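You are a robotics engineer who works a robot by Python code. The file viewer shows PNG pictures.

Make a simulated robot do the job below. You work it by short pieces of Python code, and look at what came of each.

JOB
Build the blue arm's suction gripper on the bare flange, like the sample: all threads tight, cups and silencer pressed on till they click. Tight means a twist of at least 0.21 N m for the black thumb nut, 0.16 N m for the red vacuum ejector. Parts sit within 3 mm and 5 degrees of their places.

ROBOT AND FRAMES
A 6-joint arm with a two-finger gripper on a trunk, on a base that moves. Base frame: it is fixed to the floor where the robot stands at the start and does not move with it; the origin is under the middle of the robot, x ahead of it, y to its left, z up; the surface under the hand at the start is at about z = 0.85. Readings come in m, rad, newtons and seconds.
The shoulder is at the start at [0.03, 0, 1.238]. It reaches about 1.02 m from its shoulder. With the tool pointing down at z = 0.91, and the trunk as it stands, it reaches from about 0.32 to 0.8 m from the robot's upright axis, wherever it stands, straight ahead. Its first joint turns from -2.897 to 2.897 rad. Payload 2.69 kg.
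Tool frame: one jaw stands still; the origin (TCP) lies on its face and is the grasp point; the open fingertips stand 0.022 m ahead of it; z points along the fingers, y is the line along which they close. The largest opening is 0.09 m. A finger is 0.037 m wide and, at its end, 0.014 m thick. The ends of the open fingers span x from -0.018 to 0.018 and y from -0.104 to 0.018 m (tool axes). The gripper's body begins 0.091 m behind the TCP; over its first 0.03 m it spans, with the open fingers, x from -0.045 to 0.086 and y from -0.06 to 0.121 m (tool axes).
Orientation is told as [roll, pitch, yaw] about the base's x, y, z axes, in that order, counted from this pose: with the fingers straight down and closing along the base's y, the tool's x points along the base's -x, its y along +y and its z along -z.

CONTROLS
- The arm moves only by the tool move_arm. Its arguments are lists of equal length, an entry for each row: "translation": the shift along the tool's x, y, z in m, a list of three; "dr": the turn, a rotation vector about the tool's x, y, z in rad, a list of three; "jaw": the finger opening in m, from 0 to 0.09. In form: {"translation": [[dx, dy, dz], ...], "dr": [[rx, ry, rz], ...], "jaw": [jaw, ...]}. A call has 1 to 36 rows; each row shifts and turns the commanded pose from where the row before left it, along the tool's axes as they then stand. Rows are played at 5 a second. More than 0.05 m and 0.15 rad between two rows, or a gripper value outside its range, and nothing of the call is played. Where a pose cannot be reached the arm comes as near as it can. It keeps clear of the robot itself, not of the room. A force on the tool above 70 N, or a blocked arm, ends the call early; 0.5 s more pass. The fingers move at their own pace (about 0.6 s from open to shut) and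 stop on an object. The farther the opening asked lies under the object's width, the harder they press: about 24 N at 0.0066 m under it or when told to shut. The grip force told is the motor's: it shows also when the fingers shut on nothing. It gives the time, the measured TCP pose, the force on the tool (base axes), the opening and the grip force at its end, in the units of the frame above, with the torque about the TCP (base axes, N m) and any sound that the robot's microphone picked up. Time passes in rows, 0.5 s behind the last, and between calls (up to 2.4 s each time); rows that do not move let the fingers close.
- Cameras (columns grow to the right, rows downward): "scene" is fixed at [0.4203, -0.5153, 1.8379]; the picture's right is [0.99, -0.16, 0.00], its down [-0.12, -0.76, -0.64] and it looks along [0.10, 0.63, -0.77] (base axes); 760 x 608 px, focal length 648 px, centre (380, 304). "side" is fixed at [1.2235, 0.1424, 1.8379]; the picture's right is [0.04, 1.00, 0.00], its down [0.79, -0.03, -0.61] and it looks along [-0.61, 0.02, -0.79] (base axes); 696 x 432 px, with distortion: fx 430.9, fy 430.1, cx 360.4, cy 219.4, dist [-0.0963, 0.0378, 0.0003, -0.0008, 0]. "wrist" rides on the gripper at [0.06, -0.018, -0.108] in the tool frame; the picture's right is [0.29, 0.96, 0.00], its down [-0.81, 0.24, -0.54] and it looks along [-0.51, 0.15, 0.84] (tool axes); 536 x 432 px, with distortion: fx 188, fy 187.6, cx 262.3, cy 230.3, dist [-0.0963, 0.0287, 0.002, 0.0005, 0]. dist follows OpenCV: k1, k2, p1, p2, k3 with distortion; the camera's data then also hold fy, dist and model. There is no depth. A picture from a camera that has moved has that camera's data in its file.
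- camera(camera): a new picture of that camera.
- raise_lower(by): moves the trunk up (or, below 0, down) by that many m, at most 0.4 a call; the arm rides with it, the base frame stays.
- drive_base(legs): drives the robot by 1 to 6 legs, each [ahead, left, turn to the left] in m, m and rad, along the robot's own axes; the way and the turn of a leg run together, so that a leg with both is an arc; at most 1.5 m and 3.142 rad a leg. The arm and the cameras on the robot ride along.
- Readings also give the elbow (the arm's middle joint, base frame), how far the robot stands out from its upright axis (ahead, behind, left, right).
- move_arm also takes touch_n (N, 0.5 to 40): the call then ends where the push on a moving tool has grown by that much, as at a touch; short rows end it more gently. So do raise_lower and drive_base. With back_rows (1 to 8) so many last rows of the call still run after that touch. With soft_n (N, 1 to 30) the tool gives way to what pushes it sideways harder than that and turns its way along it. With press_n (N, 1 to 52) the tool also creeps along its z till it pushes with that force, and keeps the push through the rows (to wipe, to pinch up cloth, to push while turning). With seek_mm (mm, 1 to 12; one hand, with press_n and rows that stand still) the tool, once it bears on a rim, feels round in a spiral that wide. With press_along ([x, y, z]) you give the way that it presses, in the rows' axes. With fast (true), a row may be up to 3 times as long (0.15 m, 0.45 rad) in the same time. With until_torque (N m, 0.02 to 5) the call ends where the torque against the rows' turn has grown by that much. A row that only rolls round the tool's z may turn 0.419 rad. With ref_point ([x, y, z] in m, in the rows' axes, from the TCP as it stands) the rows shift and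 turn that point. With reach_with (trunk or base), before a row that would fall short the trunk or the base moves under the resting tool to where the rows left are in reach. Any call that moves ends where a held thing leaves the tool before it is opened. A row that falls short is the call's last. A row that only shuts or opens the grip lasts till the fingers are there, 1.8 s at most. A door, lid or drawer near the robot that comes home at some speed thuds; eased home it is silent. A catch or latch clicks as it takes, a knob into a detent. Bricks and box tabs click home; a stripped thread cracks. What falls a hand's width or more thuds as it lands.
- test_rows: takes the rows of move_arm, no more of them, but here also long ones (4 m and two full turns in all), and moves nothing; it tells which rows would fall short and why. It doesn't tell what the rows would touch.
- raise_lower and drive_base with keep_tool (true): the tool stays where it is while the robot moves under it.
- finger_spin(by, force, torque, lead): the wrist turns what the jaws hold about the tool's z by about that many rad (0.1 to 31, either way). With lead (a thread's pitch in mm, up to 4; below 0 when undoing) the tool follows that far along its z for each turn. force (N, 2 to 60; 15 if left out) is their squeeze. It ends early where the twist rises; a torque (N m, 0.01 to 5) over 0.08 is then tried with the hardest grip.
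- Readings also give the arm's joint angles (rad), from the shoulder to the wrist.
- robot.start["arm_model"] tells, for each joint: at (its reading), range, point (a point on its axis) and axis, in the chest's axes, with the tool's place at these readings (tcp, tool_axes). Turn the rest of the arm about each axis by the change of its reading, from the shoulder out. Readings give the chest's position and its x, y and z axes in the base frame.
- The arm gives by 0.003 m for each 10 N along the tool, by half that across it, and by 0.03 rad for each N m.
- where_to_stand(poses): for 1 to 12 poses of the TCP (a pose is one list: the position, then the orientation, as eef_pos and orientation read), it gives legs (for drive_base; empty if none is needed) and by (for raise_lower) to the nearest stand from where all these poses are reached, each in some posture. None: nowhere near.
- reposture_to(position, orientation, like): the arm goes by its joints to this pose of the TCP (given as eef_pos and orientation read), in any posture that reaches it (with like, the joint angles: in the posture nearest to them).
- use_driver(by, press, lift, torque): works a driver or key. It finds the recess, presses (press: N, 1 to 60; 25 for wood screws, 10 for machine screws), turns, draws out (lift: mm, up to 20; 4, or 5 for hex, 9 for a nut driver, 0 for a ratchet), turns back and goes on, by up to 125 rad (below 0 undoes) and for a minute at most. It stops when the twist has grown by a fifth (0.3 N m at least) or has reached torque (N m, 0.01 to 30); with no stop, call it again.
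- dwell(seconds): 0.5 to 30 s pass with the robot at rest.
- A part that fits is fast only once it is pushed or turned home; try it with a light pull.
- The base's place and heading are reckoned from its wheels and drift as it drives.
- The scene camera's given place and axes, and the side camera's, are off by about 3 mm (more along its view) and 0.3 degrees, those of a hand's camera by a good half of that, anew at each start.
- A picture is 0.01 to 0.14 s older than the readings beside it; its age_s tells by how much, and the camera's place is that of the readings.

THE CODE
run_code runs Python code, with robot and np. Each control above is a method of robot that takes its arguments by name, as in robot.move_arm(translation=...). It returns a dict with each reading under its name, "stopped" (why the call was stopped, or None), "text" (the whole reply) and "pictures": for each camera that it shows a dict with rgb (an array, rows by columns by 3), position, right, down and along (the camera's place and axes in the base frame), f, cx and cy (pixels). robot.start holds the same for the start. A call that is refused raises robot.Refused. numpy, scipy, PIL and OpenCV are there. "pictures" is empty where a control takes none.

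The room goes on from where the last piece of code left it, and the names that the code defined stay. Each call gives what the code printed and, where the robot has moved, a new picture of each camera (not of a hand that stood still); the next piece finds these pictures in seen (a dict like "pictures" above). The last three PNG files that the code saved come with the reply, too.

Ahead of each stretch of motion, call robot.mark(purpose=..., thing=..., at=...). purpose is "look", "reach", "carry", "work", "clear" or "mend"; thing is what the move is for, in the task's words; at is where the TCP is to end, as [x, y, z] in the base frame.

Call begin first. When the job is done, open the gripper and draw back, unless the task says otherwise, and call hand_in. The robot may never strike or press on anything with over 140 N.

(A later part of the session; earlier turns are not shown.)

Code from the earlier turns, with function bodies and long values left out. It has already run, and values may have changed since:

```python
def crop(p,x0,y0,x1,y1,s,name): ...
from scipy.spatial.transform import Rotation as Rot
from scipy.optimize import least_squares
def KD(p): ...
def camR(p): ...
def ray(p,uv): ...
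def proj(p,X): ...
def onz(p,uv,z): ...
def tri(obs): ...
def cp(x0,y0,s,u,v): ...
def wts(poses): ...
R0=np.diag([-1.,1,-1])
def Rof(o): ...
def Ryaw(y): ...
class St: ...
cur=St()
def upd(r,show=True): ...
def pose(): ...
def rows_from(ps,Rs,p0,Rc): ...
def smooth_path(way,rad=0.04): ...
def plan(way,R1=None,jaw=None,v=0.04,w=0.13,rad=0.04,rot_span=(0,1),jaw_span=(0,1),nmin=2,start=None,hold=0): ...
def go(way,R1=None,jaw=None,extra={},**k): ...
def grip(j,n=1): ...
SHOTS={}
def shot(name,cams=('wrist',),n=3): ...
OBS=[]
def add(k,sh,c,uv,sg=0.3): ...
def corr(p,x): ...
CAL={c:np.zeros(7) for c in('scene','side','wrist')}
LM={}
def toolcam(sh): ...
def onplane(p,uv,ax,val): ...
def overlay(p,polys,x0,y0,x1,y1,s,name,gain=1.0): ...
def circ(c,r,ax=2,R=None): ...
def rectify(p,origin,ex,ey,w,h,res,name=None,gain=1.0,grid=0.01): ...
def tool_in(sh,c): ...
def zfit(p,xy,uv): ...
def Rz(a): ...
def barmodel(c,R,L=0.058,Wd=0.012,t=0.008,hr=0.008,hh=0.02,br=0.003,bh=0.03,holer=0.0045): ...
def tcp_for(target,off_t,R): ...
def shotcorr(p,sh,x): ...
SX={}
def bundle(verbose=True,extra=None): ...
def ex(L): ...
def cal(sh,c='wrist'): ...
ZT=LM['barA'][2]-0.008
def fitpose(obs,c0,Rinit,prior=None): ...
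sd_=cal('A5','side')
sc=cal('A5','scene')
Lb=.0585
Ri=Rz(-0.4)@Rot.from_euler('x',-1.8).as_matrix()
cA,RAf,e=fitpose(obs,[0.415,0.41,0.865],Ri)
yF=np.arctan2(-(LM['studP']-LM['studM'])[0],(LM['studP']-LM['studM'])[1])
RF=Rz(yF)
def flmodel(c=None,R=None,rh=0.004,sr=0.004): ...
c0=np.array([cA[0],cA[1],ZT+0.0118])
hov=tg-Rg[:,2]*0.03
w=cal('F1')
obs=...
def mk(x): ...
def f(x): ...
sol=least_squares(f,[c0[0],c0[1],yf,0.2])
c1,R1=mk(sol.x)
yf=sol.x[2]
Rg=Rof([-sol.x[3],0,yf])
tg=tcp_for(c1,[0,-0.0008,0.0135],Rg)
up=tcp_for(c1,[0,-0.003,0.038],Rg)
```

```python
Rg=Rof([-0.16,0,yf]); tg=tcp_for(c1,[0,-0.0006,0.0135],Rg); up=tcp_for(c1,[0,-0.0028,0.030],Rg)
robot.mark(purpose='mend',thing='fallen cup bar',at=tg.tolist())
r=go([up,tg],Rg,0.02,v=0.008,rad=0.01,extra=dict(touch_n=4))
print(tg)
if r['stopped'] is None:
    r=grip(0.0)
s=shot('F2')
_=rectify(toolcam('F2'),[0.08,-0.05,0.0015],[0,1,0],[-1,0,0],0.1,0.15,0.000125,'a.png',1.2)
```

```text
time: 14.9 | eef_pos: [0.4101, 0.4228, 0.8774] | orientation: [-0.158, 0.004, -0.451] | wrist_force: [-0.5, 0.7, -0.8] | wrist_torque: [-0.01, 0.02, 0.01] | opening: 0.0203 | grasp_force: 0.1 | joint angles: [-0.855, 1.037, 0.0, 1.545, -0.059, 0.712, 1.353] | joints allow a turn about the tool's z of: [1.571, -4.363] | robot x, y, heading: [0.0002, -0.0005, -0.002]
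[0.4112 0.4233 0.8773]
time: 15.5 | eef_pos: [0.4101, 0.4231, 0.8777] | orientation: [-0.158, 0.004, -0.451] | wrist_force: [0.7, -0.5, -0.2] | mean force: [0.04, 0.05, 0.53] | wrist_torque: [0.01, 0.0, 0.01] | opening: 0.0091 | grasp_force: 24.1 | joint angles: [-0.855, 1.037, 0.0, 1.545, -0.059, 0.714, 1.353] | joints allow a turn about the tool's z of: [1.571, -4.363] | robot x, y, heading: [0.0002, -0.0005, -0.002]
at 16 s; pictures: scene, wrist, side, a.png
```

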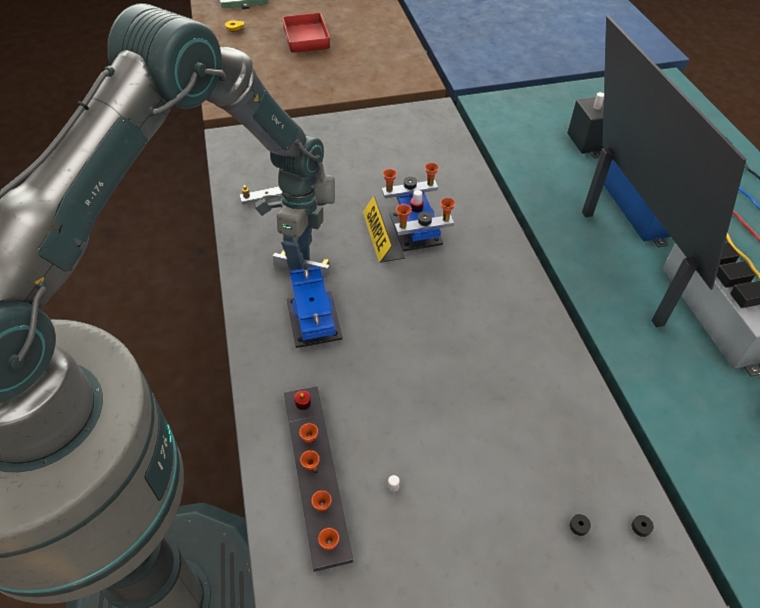

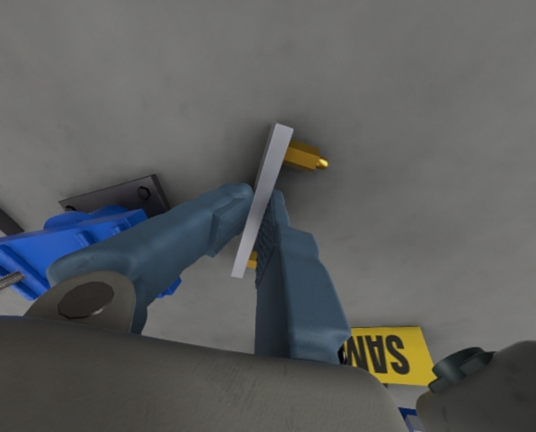

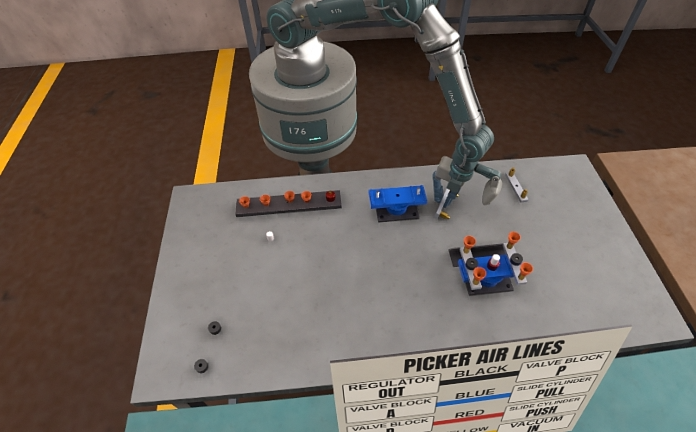

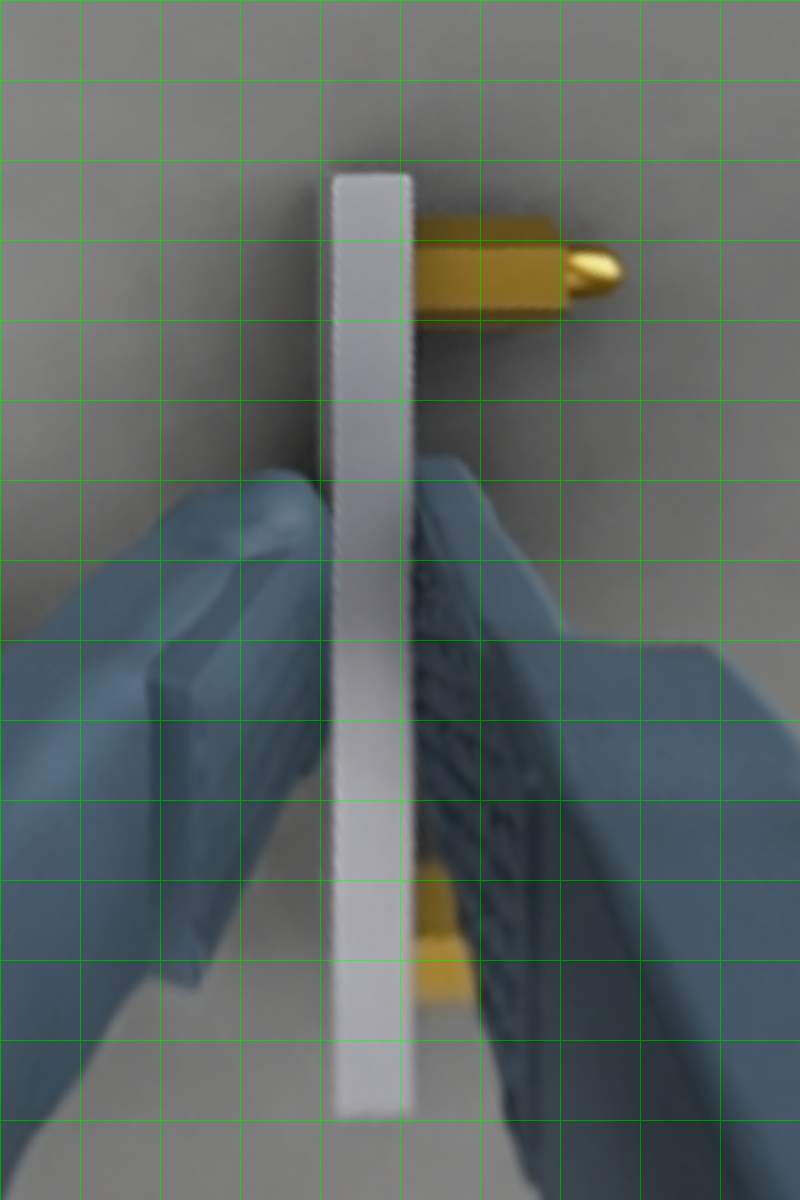

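```python
ZT=0.8502
tcs=[]
for k in SHOTS:
    sh=SHOTS[k]; p=sh['wrist']; R=Rof(sh['ori'])
    tcs.append((R.T@(p['position']-sh['eef']),camR(p)@R)); print(k,tcs[-1][0],Rot.from_matrix(tcs[-1][1]@tcs[0][1].T).as_rotvec())
edge_t=np.array([0,-0.009,0.0268])
Rt=Rof([0.63,0,0.3]); piv=np.array([0.39,0.53,ZT])
t=tcp_for(piv+[0,0,0.006],edge_t,Rt)
p,R=pose()
way=[p+[0,0.004,0.018],t+[0,0,0.012],t]
rows=plan(way,Rt,v=0.012,w=0.08,rad=0.015,rot_span=(0.15,0.97)); print(len(rows['jaw']),robot.test_rows(**rows)['text'])
# clearance of hand corners to the flange along the way
q=p.copy();Q=R.copy()
for T_,D in zip(rows['translation'],rows['dr']):
    q=q+Q@T_;Q=Q@Rot.from_rotvec(D).as_matrix()
    C=np.array([q+Q@np.array(c) for c in([-.045,-.06,-.091],[.045,-.06,-.091],[-.02,-.06,-.075],[-.02,-.045,-.03],[-.059,-.009,.027],[.059,-.009,.027],[.046,.03,.018],[-.046,.03,.018])])
    L_=(C-LM['hole'])@RF
    d=np.linalg.norm(np.maximum(np.c_[np.abs(L_[:,0])-.03,np.abs(L_[:,1])-.08,L_[:,2]-.024],0),axis=1)
    print(d.min().round(3),(C[:,2].min()-ZT).round(4),end=' ; ')
```

```text
start [ 0.059  -0.0178 -0.1076] [0. 0. 0.]
hovA [ 0.0594 -0.0175 -0.1073] [0.0021 0.0036 0.0014]
A2 [ 0.0584 -0.0177 -0.1088] [ 0.0021  0.     -0.0003]
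A3 [ 0.0578 -0.0157 -0.1077] [0.0022 0.0025 0.0003]
A4 [ 0.0575 -0.0176 -0.1084] [-0.0012  0.0005  0.0018]
A5 [ 0.0592 -0.0177 -0.1089] [ 0.0017  0.0007 -0.0018]
F1 [ 0.0594 -0.0171 -0.1073] [ 0.0033 -0.0005  0.0015]
F2 [ 0.0595 -0.016  -0.1084] [0.0027 0.0002 0.0029]
22 every row is in reach
0.022 0.0027 ; 0.023 0.0046 ; 0.023 0.0078 ; 0.024 0.0123 ; 0.028 0.017 ; 0.033 0.018 ; 0.038 0.0168 ; 0.044 0.0153 ; 0.044 0.0142 ; 0.044 0.0133 ; 0.045 0.0127 ; 0.047 0.0123 ; 0.049 0.0123 ; 0.052 0.0126 ; 0.057 0.0132 ; 0.057 0.014 ; 0.057 0.0147 ; 0.058 0.014 ; 0.058 0.0112 ; 0.057 0.0085 ; 0.057 0.0065 ; 0.057 0.0058 ;
at 16 s; pictures: scene, wrist, side
```

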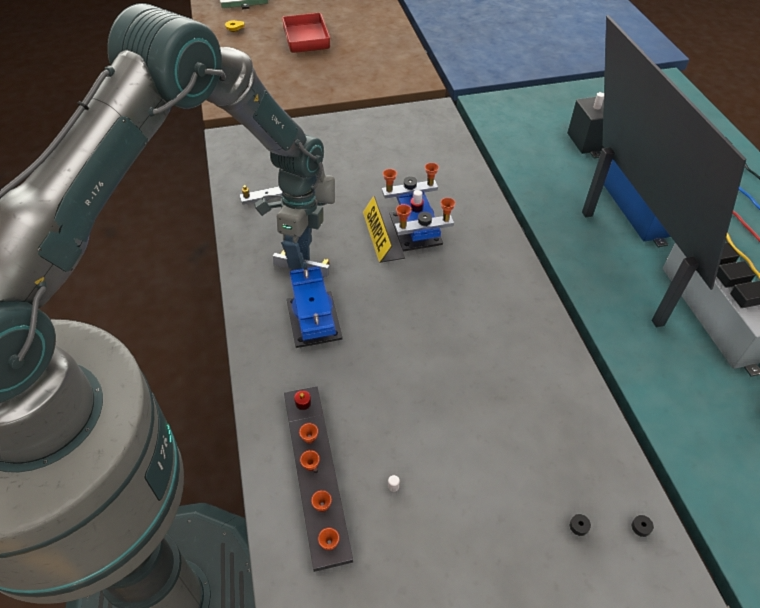

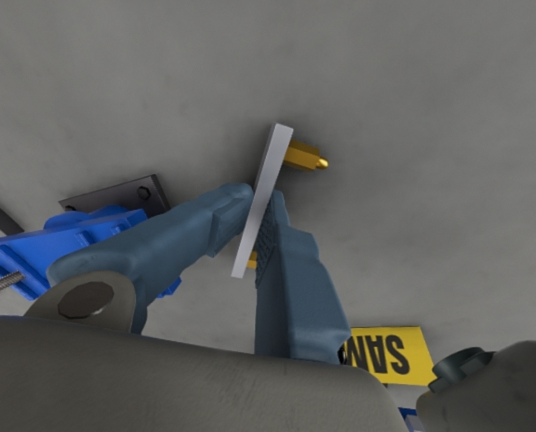

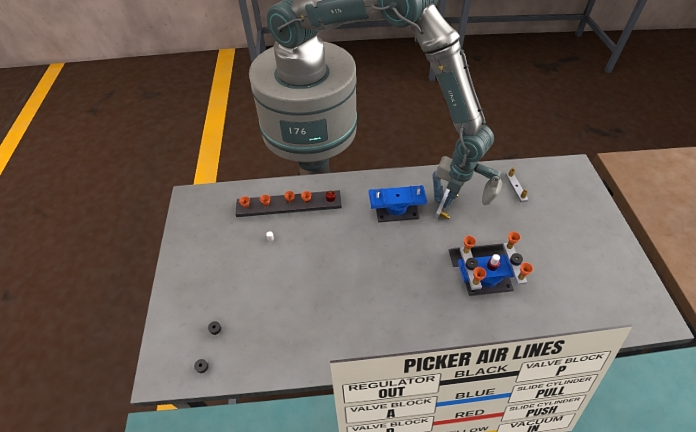

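```python
robot.mark(purpose='mend',thing='fallen cup bar',at=(t-[0,0,0.006]).tolist())
r=upd(robot.move_arm(**rows)); print(t)
s=shot('F3',('wrist','side'))
crop(s['side'],430,140,520,230,11,'a.png')
crop(s['wrist'],180,100,360,300,5,'b.png')
```

```text
time: 20.1 | eef_pos: [0.3928, 0.5225, 0.8825] | orientation: [0.631, -0.004, 0.299] | wrist_force: [-0.4, -0.2, -1.2] | wrist_torque: [0.05, 0.0, -0.01] | opening: 0.0091 | grasp_force: 24.1 | joint angles: [-0.764, 1.049, 0.0, 1.684, 1.429, 0.559, -0.85] | joints allow a turn about the tool's z of: [3.84, -2.094] | robot x, y, heading: [0.0002, -0.0005, -0.002]
[0.3925 0.5219 0.8832]
at 20 s; pictures: scene, wrist, side, a.png, b.png
```

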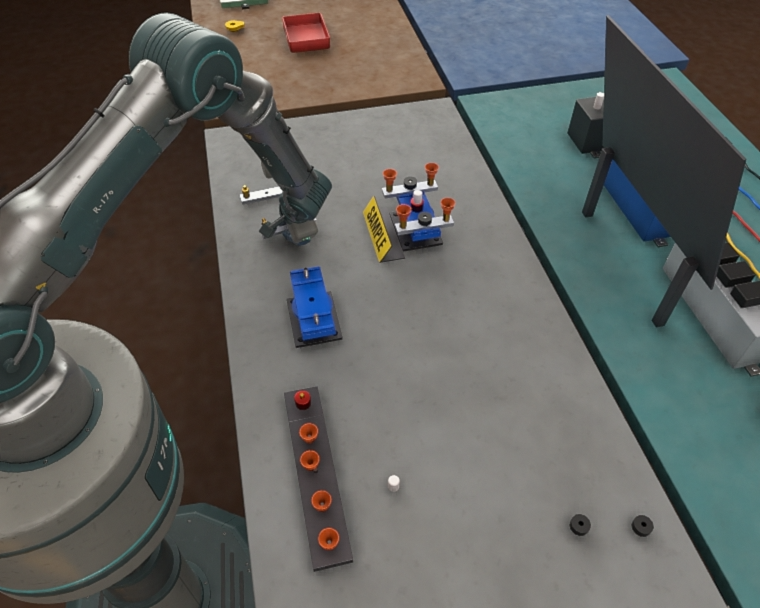

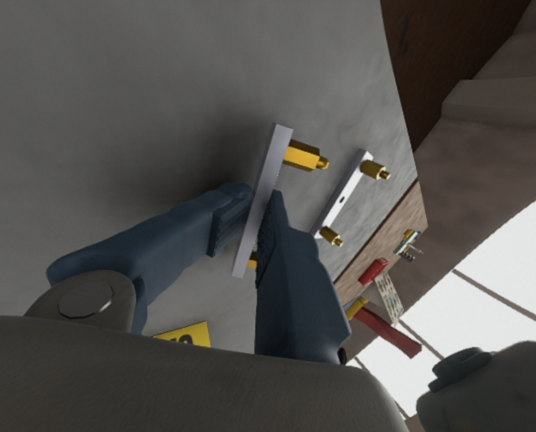

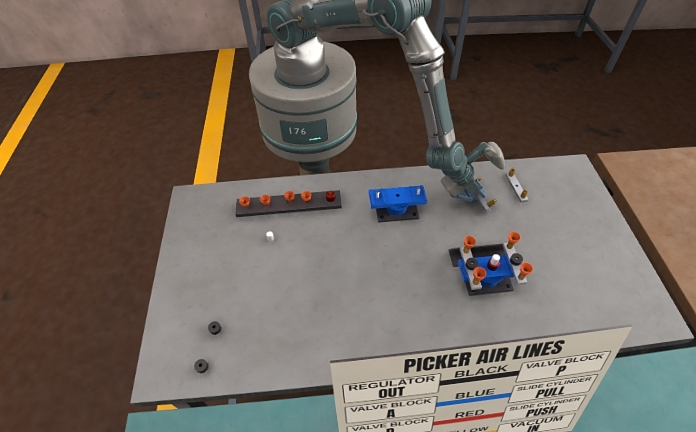

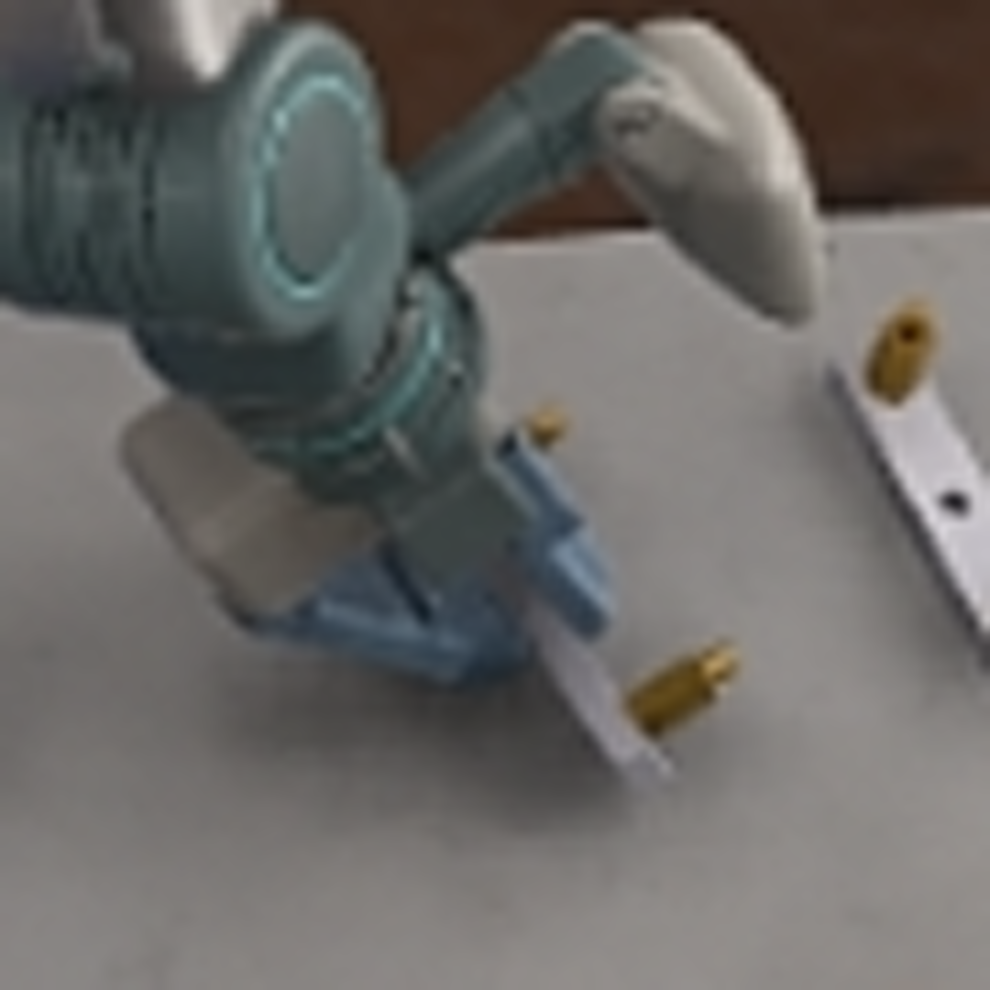

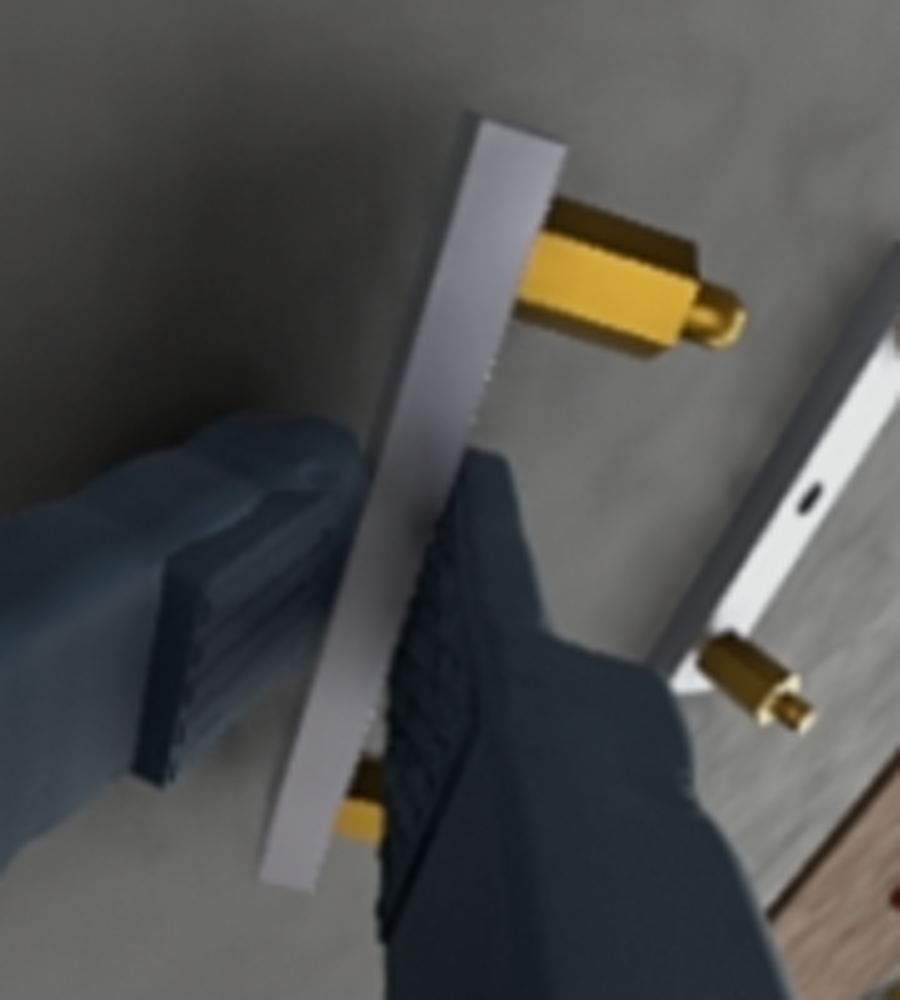

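```python
def steps(deltas,jaws=None,**extra):
    p,R=pose()
    T=[(R.T@np.array(d)).tolist() for d in deltas]
    J=[cur.jaw]*len(T) if jaws is None else list(jaws)
    r=robot.move_arm(translation=T,dr=[[0,0,0]]*len(T),jaw=J,**extra); cur.jaw=J[-1]
    return upd(r)
r=steps([[0,0,-0.002]]+[[0,0,-0.001]]*8,touch_n=2.0)
if r['stopped']:
    r=grip(0.013)
    ax=-Rt[:,2]; hy=-Rz(0.3)[:,1]
    d=[ax*0.004,ax*0.005,ax*0.004+hy*0.001,hy*0.004,hy*0.004,hy*0.004,hy*0.003+[0,0,0.003],np.array([0,0,0.012])]
    robot.mark(purpose='mend',thing='fallen cup bar',at=(pose()[0]+np.sum(d,0)).tolist())
    r=steps(d,[0.013,0.013]+[0.017]*6)
s=shot('F4',('wrist','side'))
crop(s['side'],430,140,520,230,11,'a.png')
crop(s['wrist'],180,70,400,280,5,'b.png')
```

```text
time: 21.7 | eef_pos: [0.3923, 0.5222, 0.8796] | orientation: [0.629, -0.001, 0.3] | wrist_force: [-0.5, 0.4, -0.8] | wrist_torque: [0.03, -0.02, -0.02] | opening: 0.0091 | grasp_force: 24.0 | joint angles: [-0.764, 1.059, 0.0, 1.681, 1.438, 0.559, -0.86] | joints allow a turn about the tool's z of: [3.84, -2.094] | robot x, y, heading: [0.0002, -0.0005, -0.002] | stopped in row 6: the force on the tool changed by as much as was asked; the commanded pose now lies on the row's line, as far along as the tool got
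time: 22.6 | eef_pos: [0.3923, 0.5223, 0.88] | orientation: [0.629, 0.001, 0.3] | wrist_force: [-0.7, 0.4, -1.0] | mean force: [-0.23, 0.08, 0.53] | wrist_torque: [0.0, -0.01, -0.01] | opening: 0.0132 | grasp_force: 0.0 | joint angles: [-0.766, 1.058, 0.0, 1.679, 1.433, 0.559, -0.853] | joints allow a turn about the tool's z of: [3.84, -2.094] | robot x, y, heading: [0.0002, -0.0005, -0.002]
time: 24.7 | eef_pos: [0.4006, 0.4991, 0.9039] | orientation: [0.628, -0.001, 0.301] | wrist_force: [0.2, 0.3, 0.0] | wrist_torque: [-0.04, -0.01, 0.01] | opening: 0.0172 | grasp_force: 0.1 | joint angles: [-0.726, 0.995, 0.0, 1.735, 1.386, 0.574, -0.841] | joints allow a turn about the tool's z of: [3.84, -2.094] | robot x, y, heading: [0.0002, -0.0005, -0.002]
at 25 s; pictures: scene, wrist, side, a.png, b.png
```

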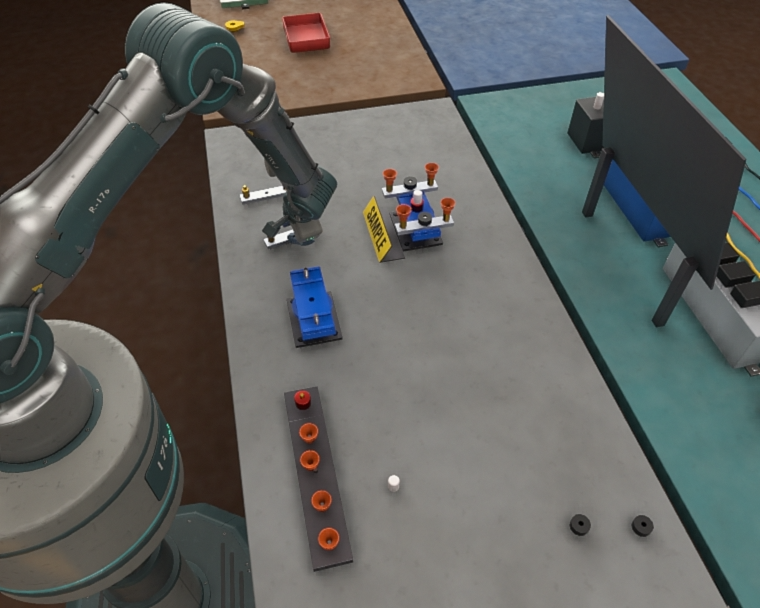

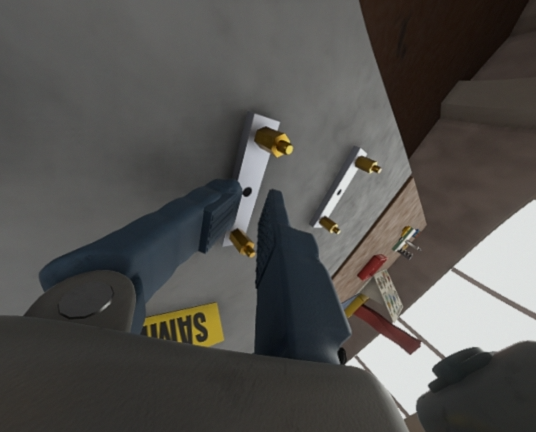

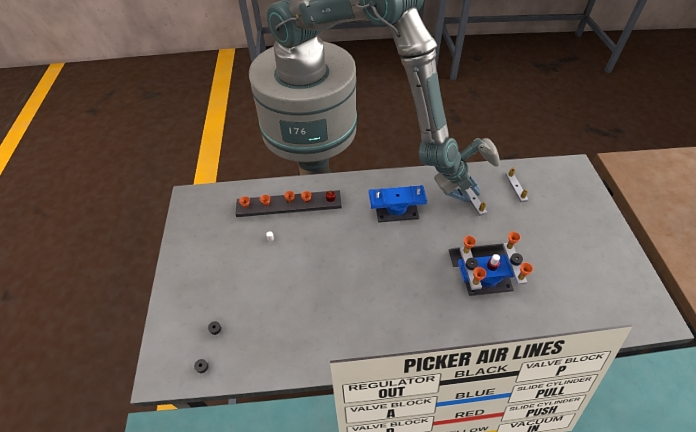

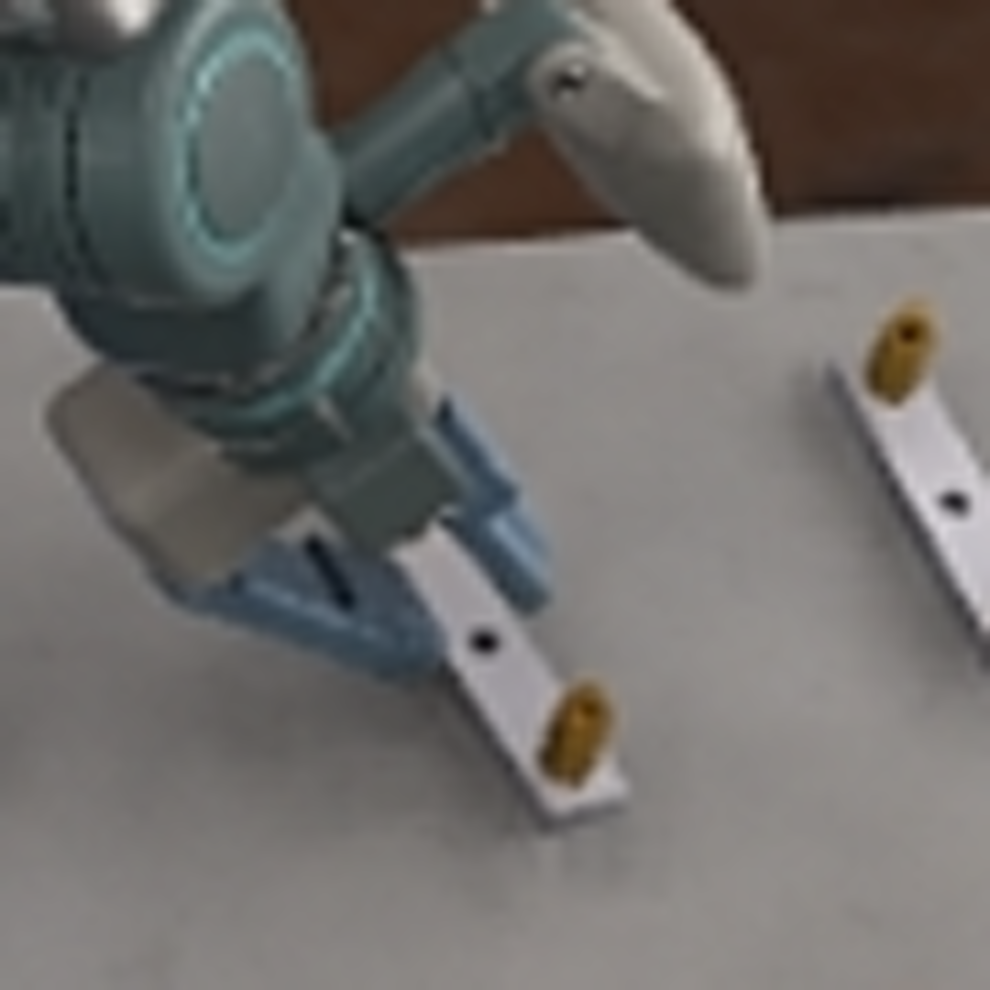

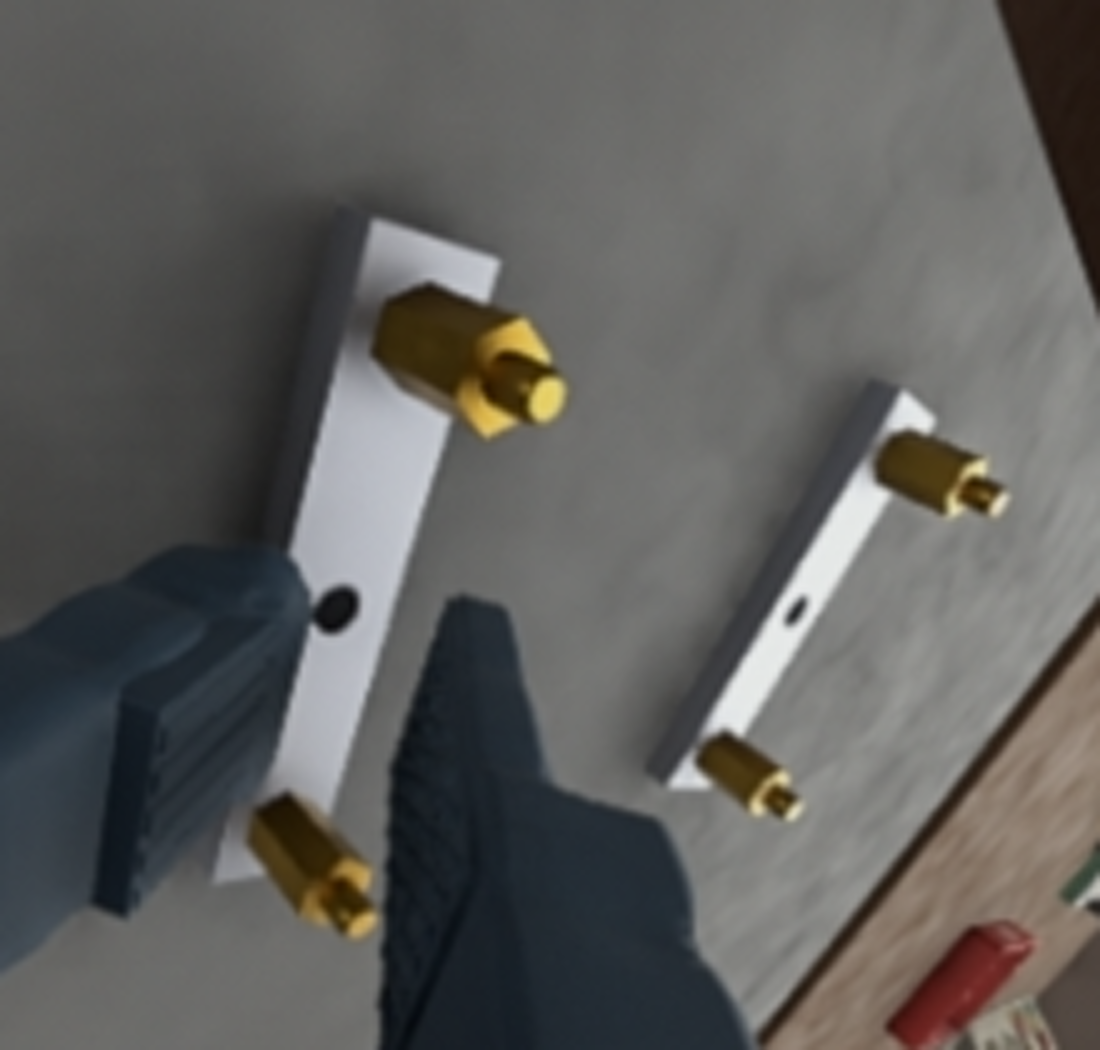

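```python
MP=np.array([0.0592,-0.0174,-0.108]); MR=Rot.from_matrix(np.array([t_[1] for t_ in tcs])).mean().as_matrix()
def fixshot(sh):
    if 'raw' in sh or 'wrist' not in sh: return
    p=dict(sh['wrist']); sh['raw']=(np.array(p['position']),camR(p),sh['eef'].copy(),sh['ori'].copy())
    R1=MR.T@camR(p); R1=R1.T; R2=Rof(sh['ori'])
    R=Rot.from_matrix(np.array([R1,R2])).mean().as_matrix()
    e=0.5*(sh['eef']+np.array(p['position'])-R1@MP)
    sh['eef']=e; sh['R']=R; sh['ori']=Rot.from_matrix(R@R0).as_euler('xyz')
    p['position']=e+R@MP; p['right'],p['down'],p['along']=MR@R.T; sh['wrist']=p
for sh in SHOTS.values(): fixshot(sh)
_shot=shot
def shot(name,cams=('wrist',),n=3):
    s=_shot(name,cams,n); fixshot(s); return s
def TC(sh):
    sh=SHOTS[sh] if isinstance(sh,str) else sh
    p=dict(sh['wrist']); p['position']=MP; p['right'],p['down'],p['along']=MR
    return corr(p,CAL['wrist'])
toolcam=TC
add('barB','F4','wrist',cp(180,70,5,796,611),.3); add('B1','F4','wrist',cp(180,70,5,999,502),.3); add('B2','F4','wrist',cp(180,70,5,793,811),.3)
add('Ba','F4','wrist',cp(180,70,5,901,388),.5); add('Bd','F4','wrist',cp(180,70,5,667,787),.5); add('Bb','F4','wrist',cp(180,70,5,936,416),.6)
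bundle(['barB','B1','B2','hole','studM','studP','nut1','cup1'],ex)
tc=TC('hovA'); print(tc['position'])
for uv in [(880,238),(900,232),(790,490)]: print(onplane(tc,cp(160,160,8,*uv),2,0.022))
Lb=0.059
def fitflat(obs,c0,y0,z):
    def f(x): return np.concatenate([proj(p,Rz(x[2])@np.array(m)+[x[0],x[1],z])[0]-uv for p,m,uv in obs])
    sol=least_squares(f,[c0[0],c0[1],y0],x_scale=[.001,.001,.01]); return np.array([*sol.x[:2],z]),sol.x[2],sol.fun.round(1)
w=cal('F4'); ZB=0.8602
cA,yA,e=fitflat([(w,[0,0,0],cp(180,70,5,337,609)),(w,[-.046,0,.03],cp(180,70,5,546,398)),(w,[.046,0,.03],cp(180,70,5,361,923)),(w,[-Lb,-.012,0],cp(180,70,5,373,216)),(w,[-Lb,.012,0],cp(180,70,5,502,262)),(w,[Lb,-.012,0],cp(180,70,5,212,882))],[.39,.52],.3,ZB)
print(cA,yA,e)
_=rectify(TC('F2'),[0.08,-0.05,0.0015],[0,1,0],[-1,0,0],0.1,0.15,0.000125,'a.png',1.2)
```

```text
cost 24.830779535023606 154
scene [ 0.0003 -0.     -0.0026  0.0008 -0.001   0.0013 -0.2458] [0.0017 0.0016 0.0024 0.0013 0.0015 0.0019 0.2469]
side [-0.0002  0.0003  0.0037  0.0011 -0.     -0.0004 -0.2692] [0.0017 0.0017 0.0022 0.0016 0.0015 0.0017 0.2449]
wrist [ 0.0004  0.0005 -0.0008  0.0006  0.0021 -0.0012 -0.1649] [0.0009 0.001  0.0009 0.0017 0.0016 0.0015 0.211 ]
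A2 [ 0.0001 -0.0001  0.0003 -0.0002  0.0003 -0.    ]
A5 [ 0.0001  0.0005 -0.      0.0008 -0.0001 -0.0001]
F4 [-0.0001 -0.     -0.     -0.0002  0.0003  0.0004]
hovA [-0.0003 -0.     -0.0002 -0.0004  0.0004 -0.001 ]
start [ 0.0002 -0.0002  0.     -0.0009 -0.0018 -0.0009]
barB [0.3501 0.6581 0.8602] [0.0013 0.0011 0.0006]
B1 [0.3048 0.6508 0.8912] [0.0014 0.0012 0.0009]
B2 [0.3953 0.665  0.8911] [0.0013 0.0013 0.0009]
hole [0.4215 0.2778 0.9117] [0.0012 0.0009 0.0008]
studM [0.4259 0.22   0.9353] [0.0012 0.001  0.0009]
studP [0.4172 0.3354 0.9353] [0.0012 0.0009 0.0009]
nut1 [ 0.785  -0.1959  0.8665] [0.0016 0.0015 0.0015]
cup1 [0.3896 0.0149 0.8878] [0.0014 0.0012 0.0014]
[ 0.0593 -0.017  -0.109 ]
[0.0149 0.0016 0.022 ]
[0.016  0.0032 0.022 ]
[-0.0129  0.0011  0.022 ]
[0.3971 0.514  0.8602] 0.2979039385461586 [ 0.1  0.1 -0.2 -0.8 -0.2 -0.2  0.3  0.7 -0.2 -0.   0.1  0.2]
at 25 s; pictures: a.png
```

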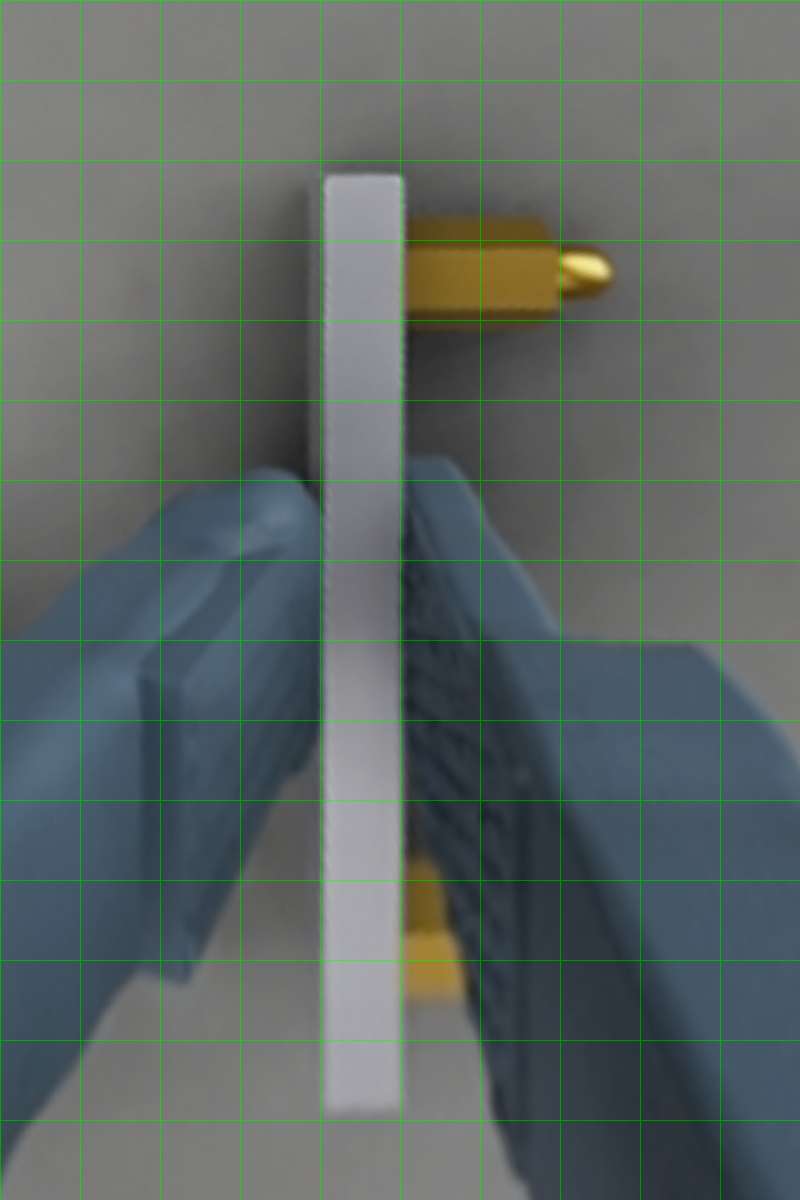

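```python
RA=Rz(yA); Rg=Ryaw(yA+np.pi/2); postA=cA+RA@[-0.046,0,0]
hov=tcp_for(postA,[0,-0.011,0.0],Rg); hov[2]=0.917
p,R=pose()
robot.mark(purpose='reach',thing='first cup bar',at=hov.tolist())
r=go([p+[0,0,0.03],hov+[0,0,0.017],hov],Rg,0.026,v=0.03,w=0.14,rad=0.02,rot_span=(0,0.95),hold=1); print(hov)
s=shot('A6')
def barm(c,R): return barmodel(c,R,L=Lb,hh=.021,t=.01)
overlay(cal('A6'),barm(cA,RA)+flmodel(),0,0,536,432,2.5,'a.png')
```

```text
time: 28.5 | eef_pos: [0.3415, 0.4978, 0.9179] | orientation: [0.005, 0.001, 1.868] | wrist_force: [0.5, -0.3, -0.1] | wrist_torque: [0.0, 0.0, 0.01] | opening: 0.0258 | grasp_force: 0.1 | joint angles: [-1.011, 0.923, 0.0, 1.642, 0.003, 0.576, -0.86] | joints allow a turn about the tool's z of: [3.84, -2.094] | robot x, y, heading: [0.0002, -0.0005, -0.002]
[0.3426 0.4973 0.917 ]
code10:8: RuntimeWarning: invalid value encountered in cast
  else: cv2.polylines(im,[np.round(uv*16).astype(np.int32)],False,col,1,cv2.LINE_AA,4)
at 29 s; pictures: scene, wrist, side, a.png
```

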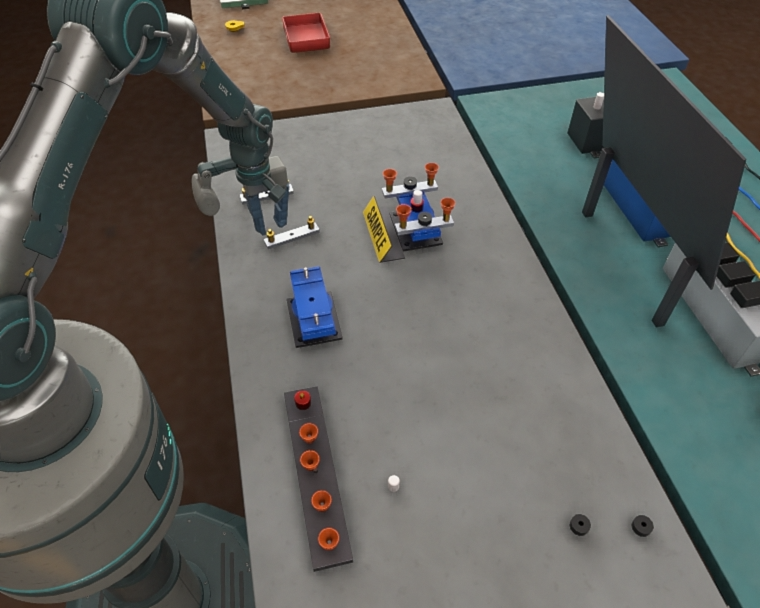

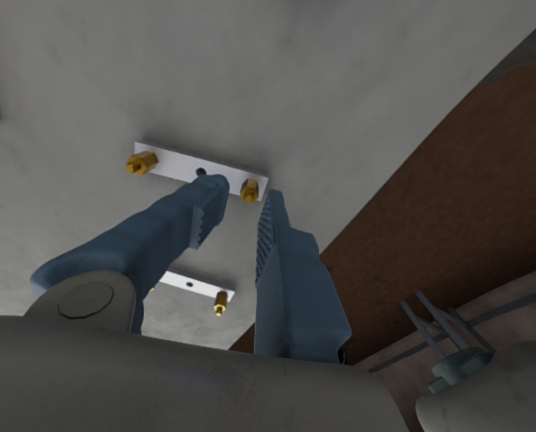

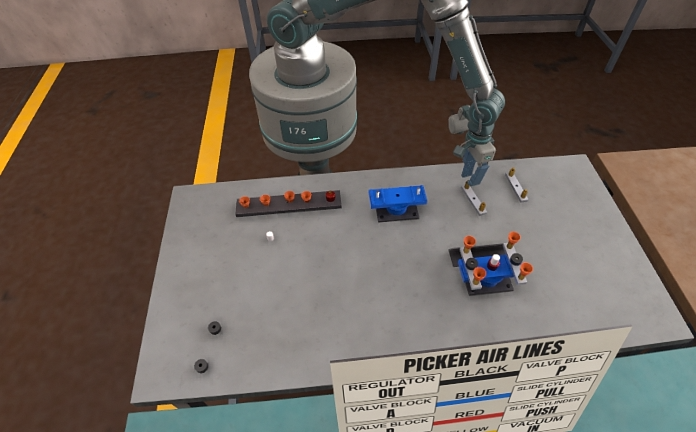

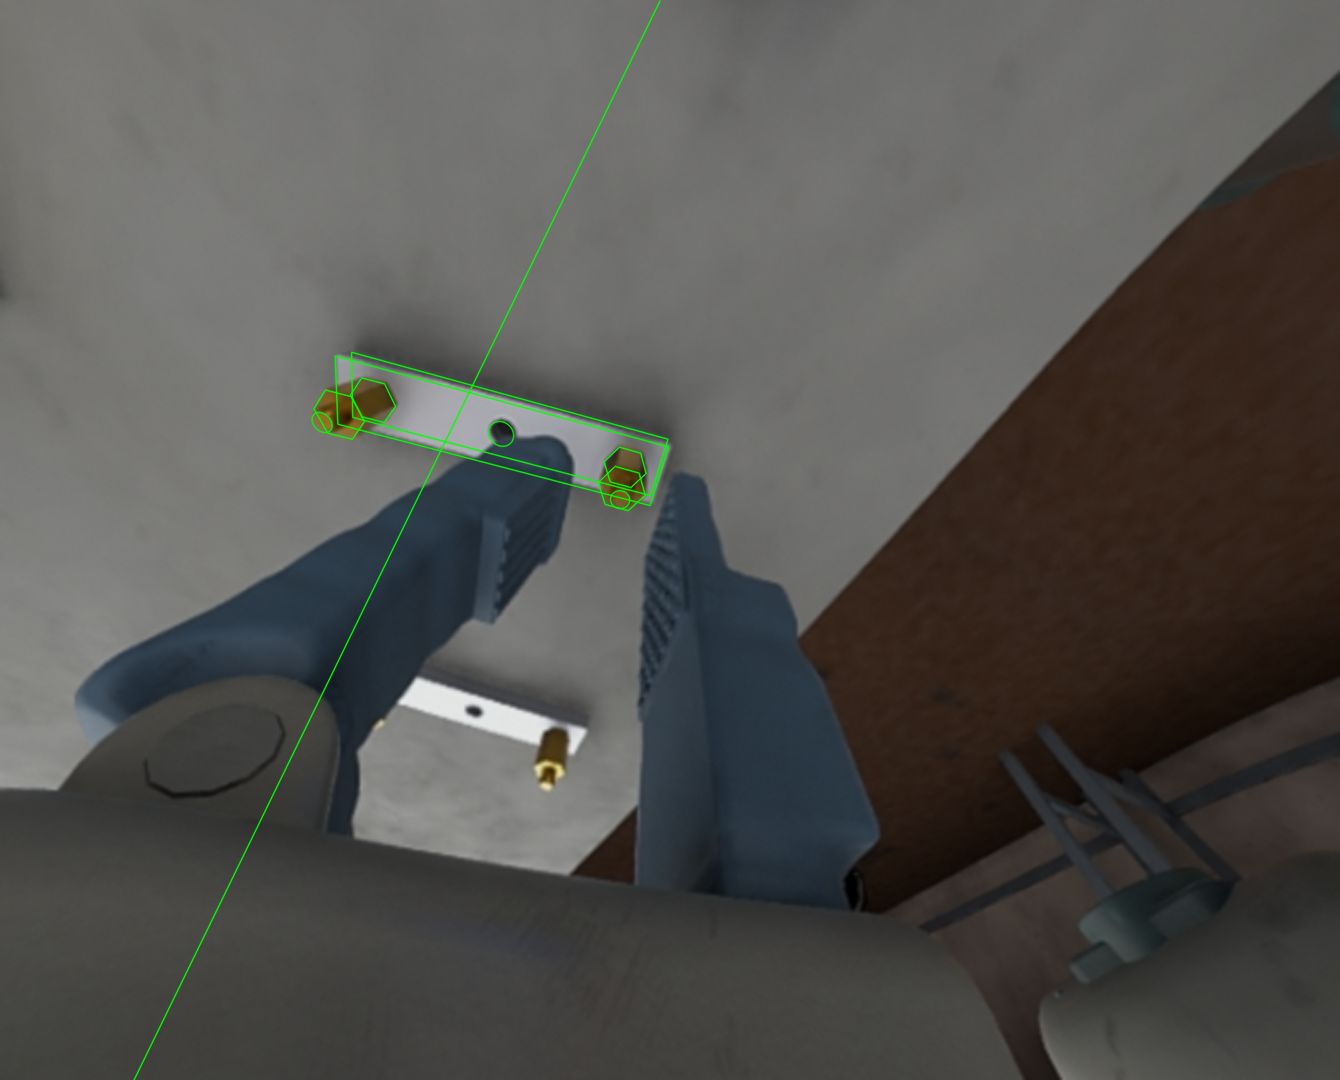

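```python
tg=tcp_for(postA,[0,-0.0087,0.0],Rg); tg[2]=0.8832
mid=tcp_for(postA,[0,-0.0105,0.0],Rg); mid[2]=0.896
robot.mark(purpose='reach',thing='first cup bar',at=tg.tolist())
r=go([mid,tg],Rg,0.024,v=0.01,rad=0.01,start=(s['eef'],s['R']),hold=1); print(tg)
r=grip(0.0)
s0=shot('A7')
robot.mark(purpose='carry',thing='first cup bar',at=(tg+[0,0,0.012]).tolist())
r=steps([[0,0,0.003],[0,0,0.005],[0,0,0.004]])
s=shot('A8',('wrist','scene'))
crop(s0['wrist'],70,130,300,250,5,'a.png')
crop(s['wrist'],70,130,300,250,5,'b.png')
crop(s['scene'],240,190,340,260,11,'c.png')
```

```text
time: 30.0 | eef_pos: [0.3463, 0.4969, 0.8827] | orientation: [0.0, 0.004, 1.875] | wrist_force: [-0.2, -0.6, -0.4] | wrist_torque: [0.02, 0.04, -0.03] | opening: 0.0235 | grasp_force: 0.0 | joint angles: [-1.007, 0.993, 0.0, 1.616, -0.005, 0.527, -0.866] | joints allow a turn about the tool's z of: [3.84, -2.094] | robot x, y, heading: [0.0002, -0.0005, -0.002]
[0.3448 0.498  0.8832]
time: 30.8 | eef_pos: [0.3461, 0.497, 0.8822] | orientation: [0.001, 0.004, 1.877] | wrist_force: [0.1, 0.1, 0.2] | mean force: [0.15, -0.03, 0.16] | wrist_torque: [-0.01, 0.08, 0.01] | opening: 0.015 | grasp_force: 23.6 | joint angles: [-1.005, 0.995, 0.0, 1.614, -0.002, 0.531, -0.867] | joints allow a turn about the tool's z of: [3.84, -2.094] | robot x, y, heading: [0.0002, -0.0005, -0.002]
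time: 31.8 | eef_pos: [0.3458, 0.4967, 0.8944] | orientation: [0.001, 0.004, 1.875] | wrist_force: [0.2, 0.0, -1.0] | wrist_torque: [-0.02, 0.03, -0.03] | opening: 0.015 | grasp_force: 23.3 | joint angles: [-1.007, 0.97, 0.0, 1.625, -0.002, 0.545, -0.867] | joints allow a turn about the tool's z of: [3.84, -2.094] | robot x, y, heading: [0.0002, -0.0005, -0.002]
at 32 s; pictures: scene, wrist, side, a.png, b.png, c.png
```

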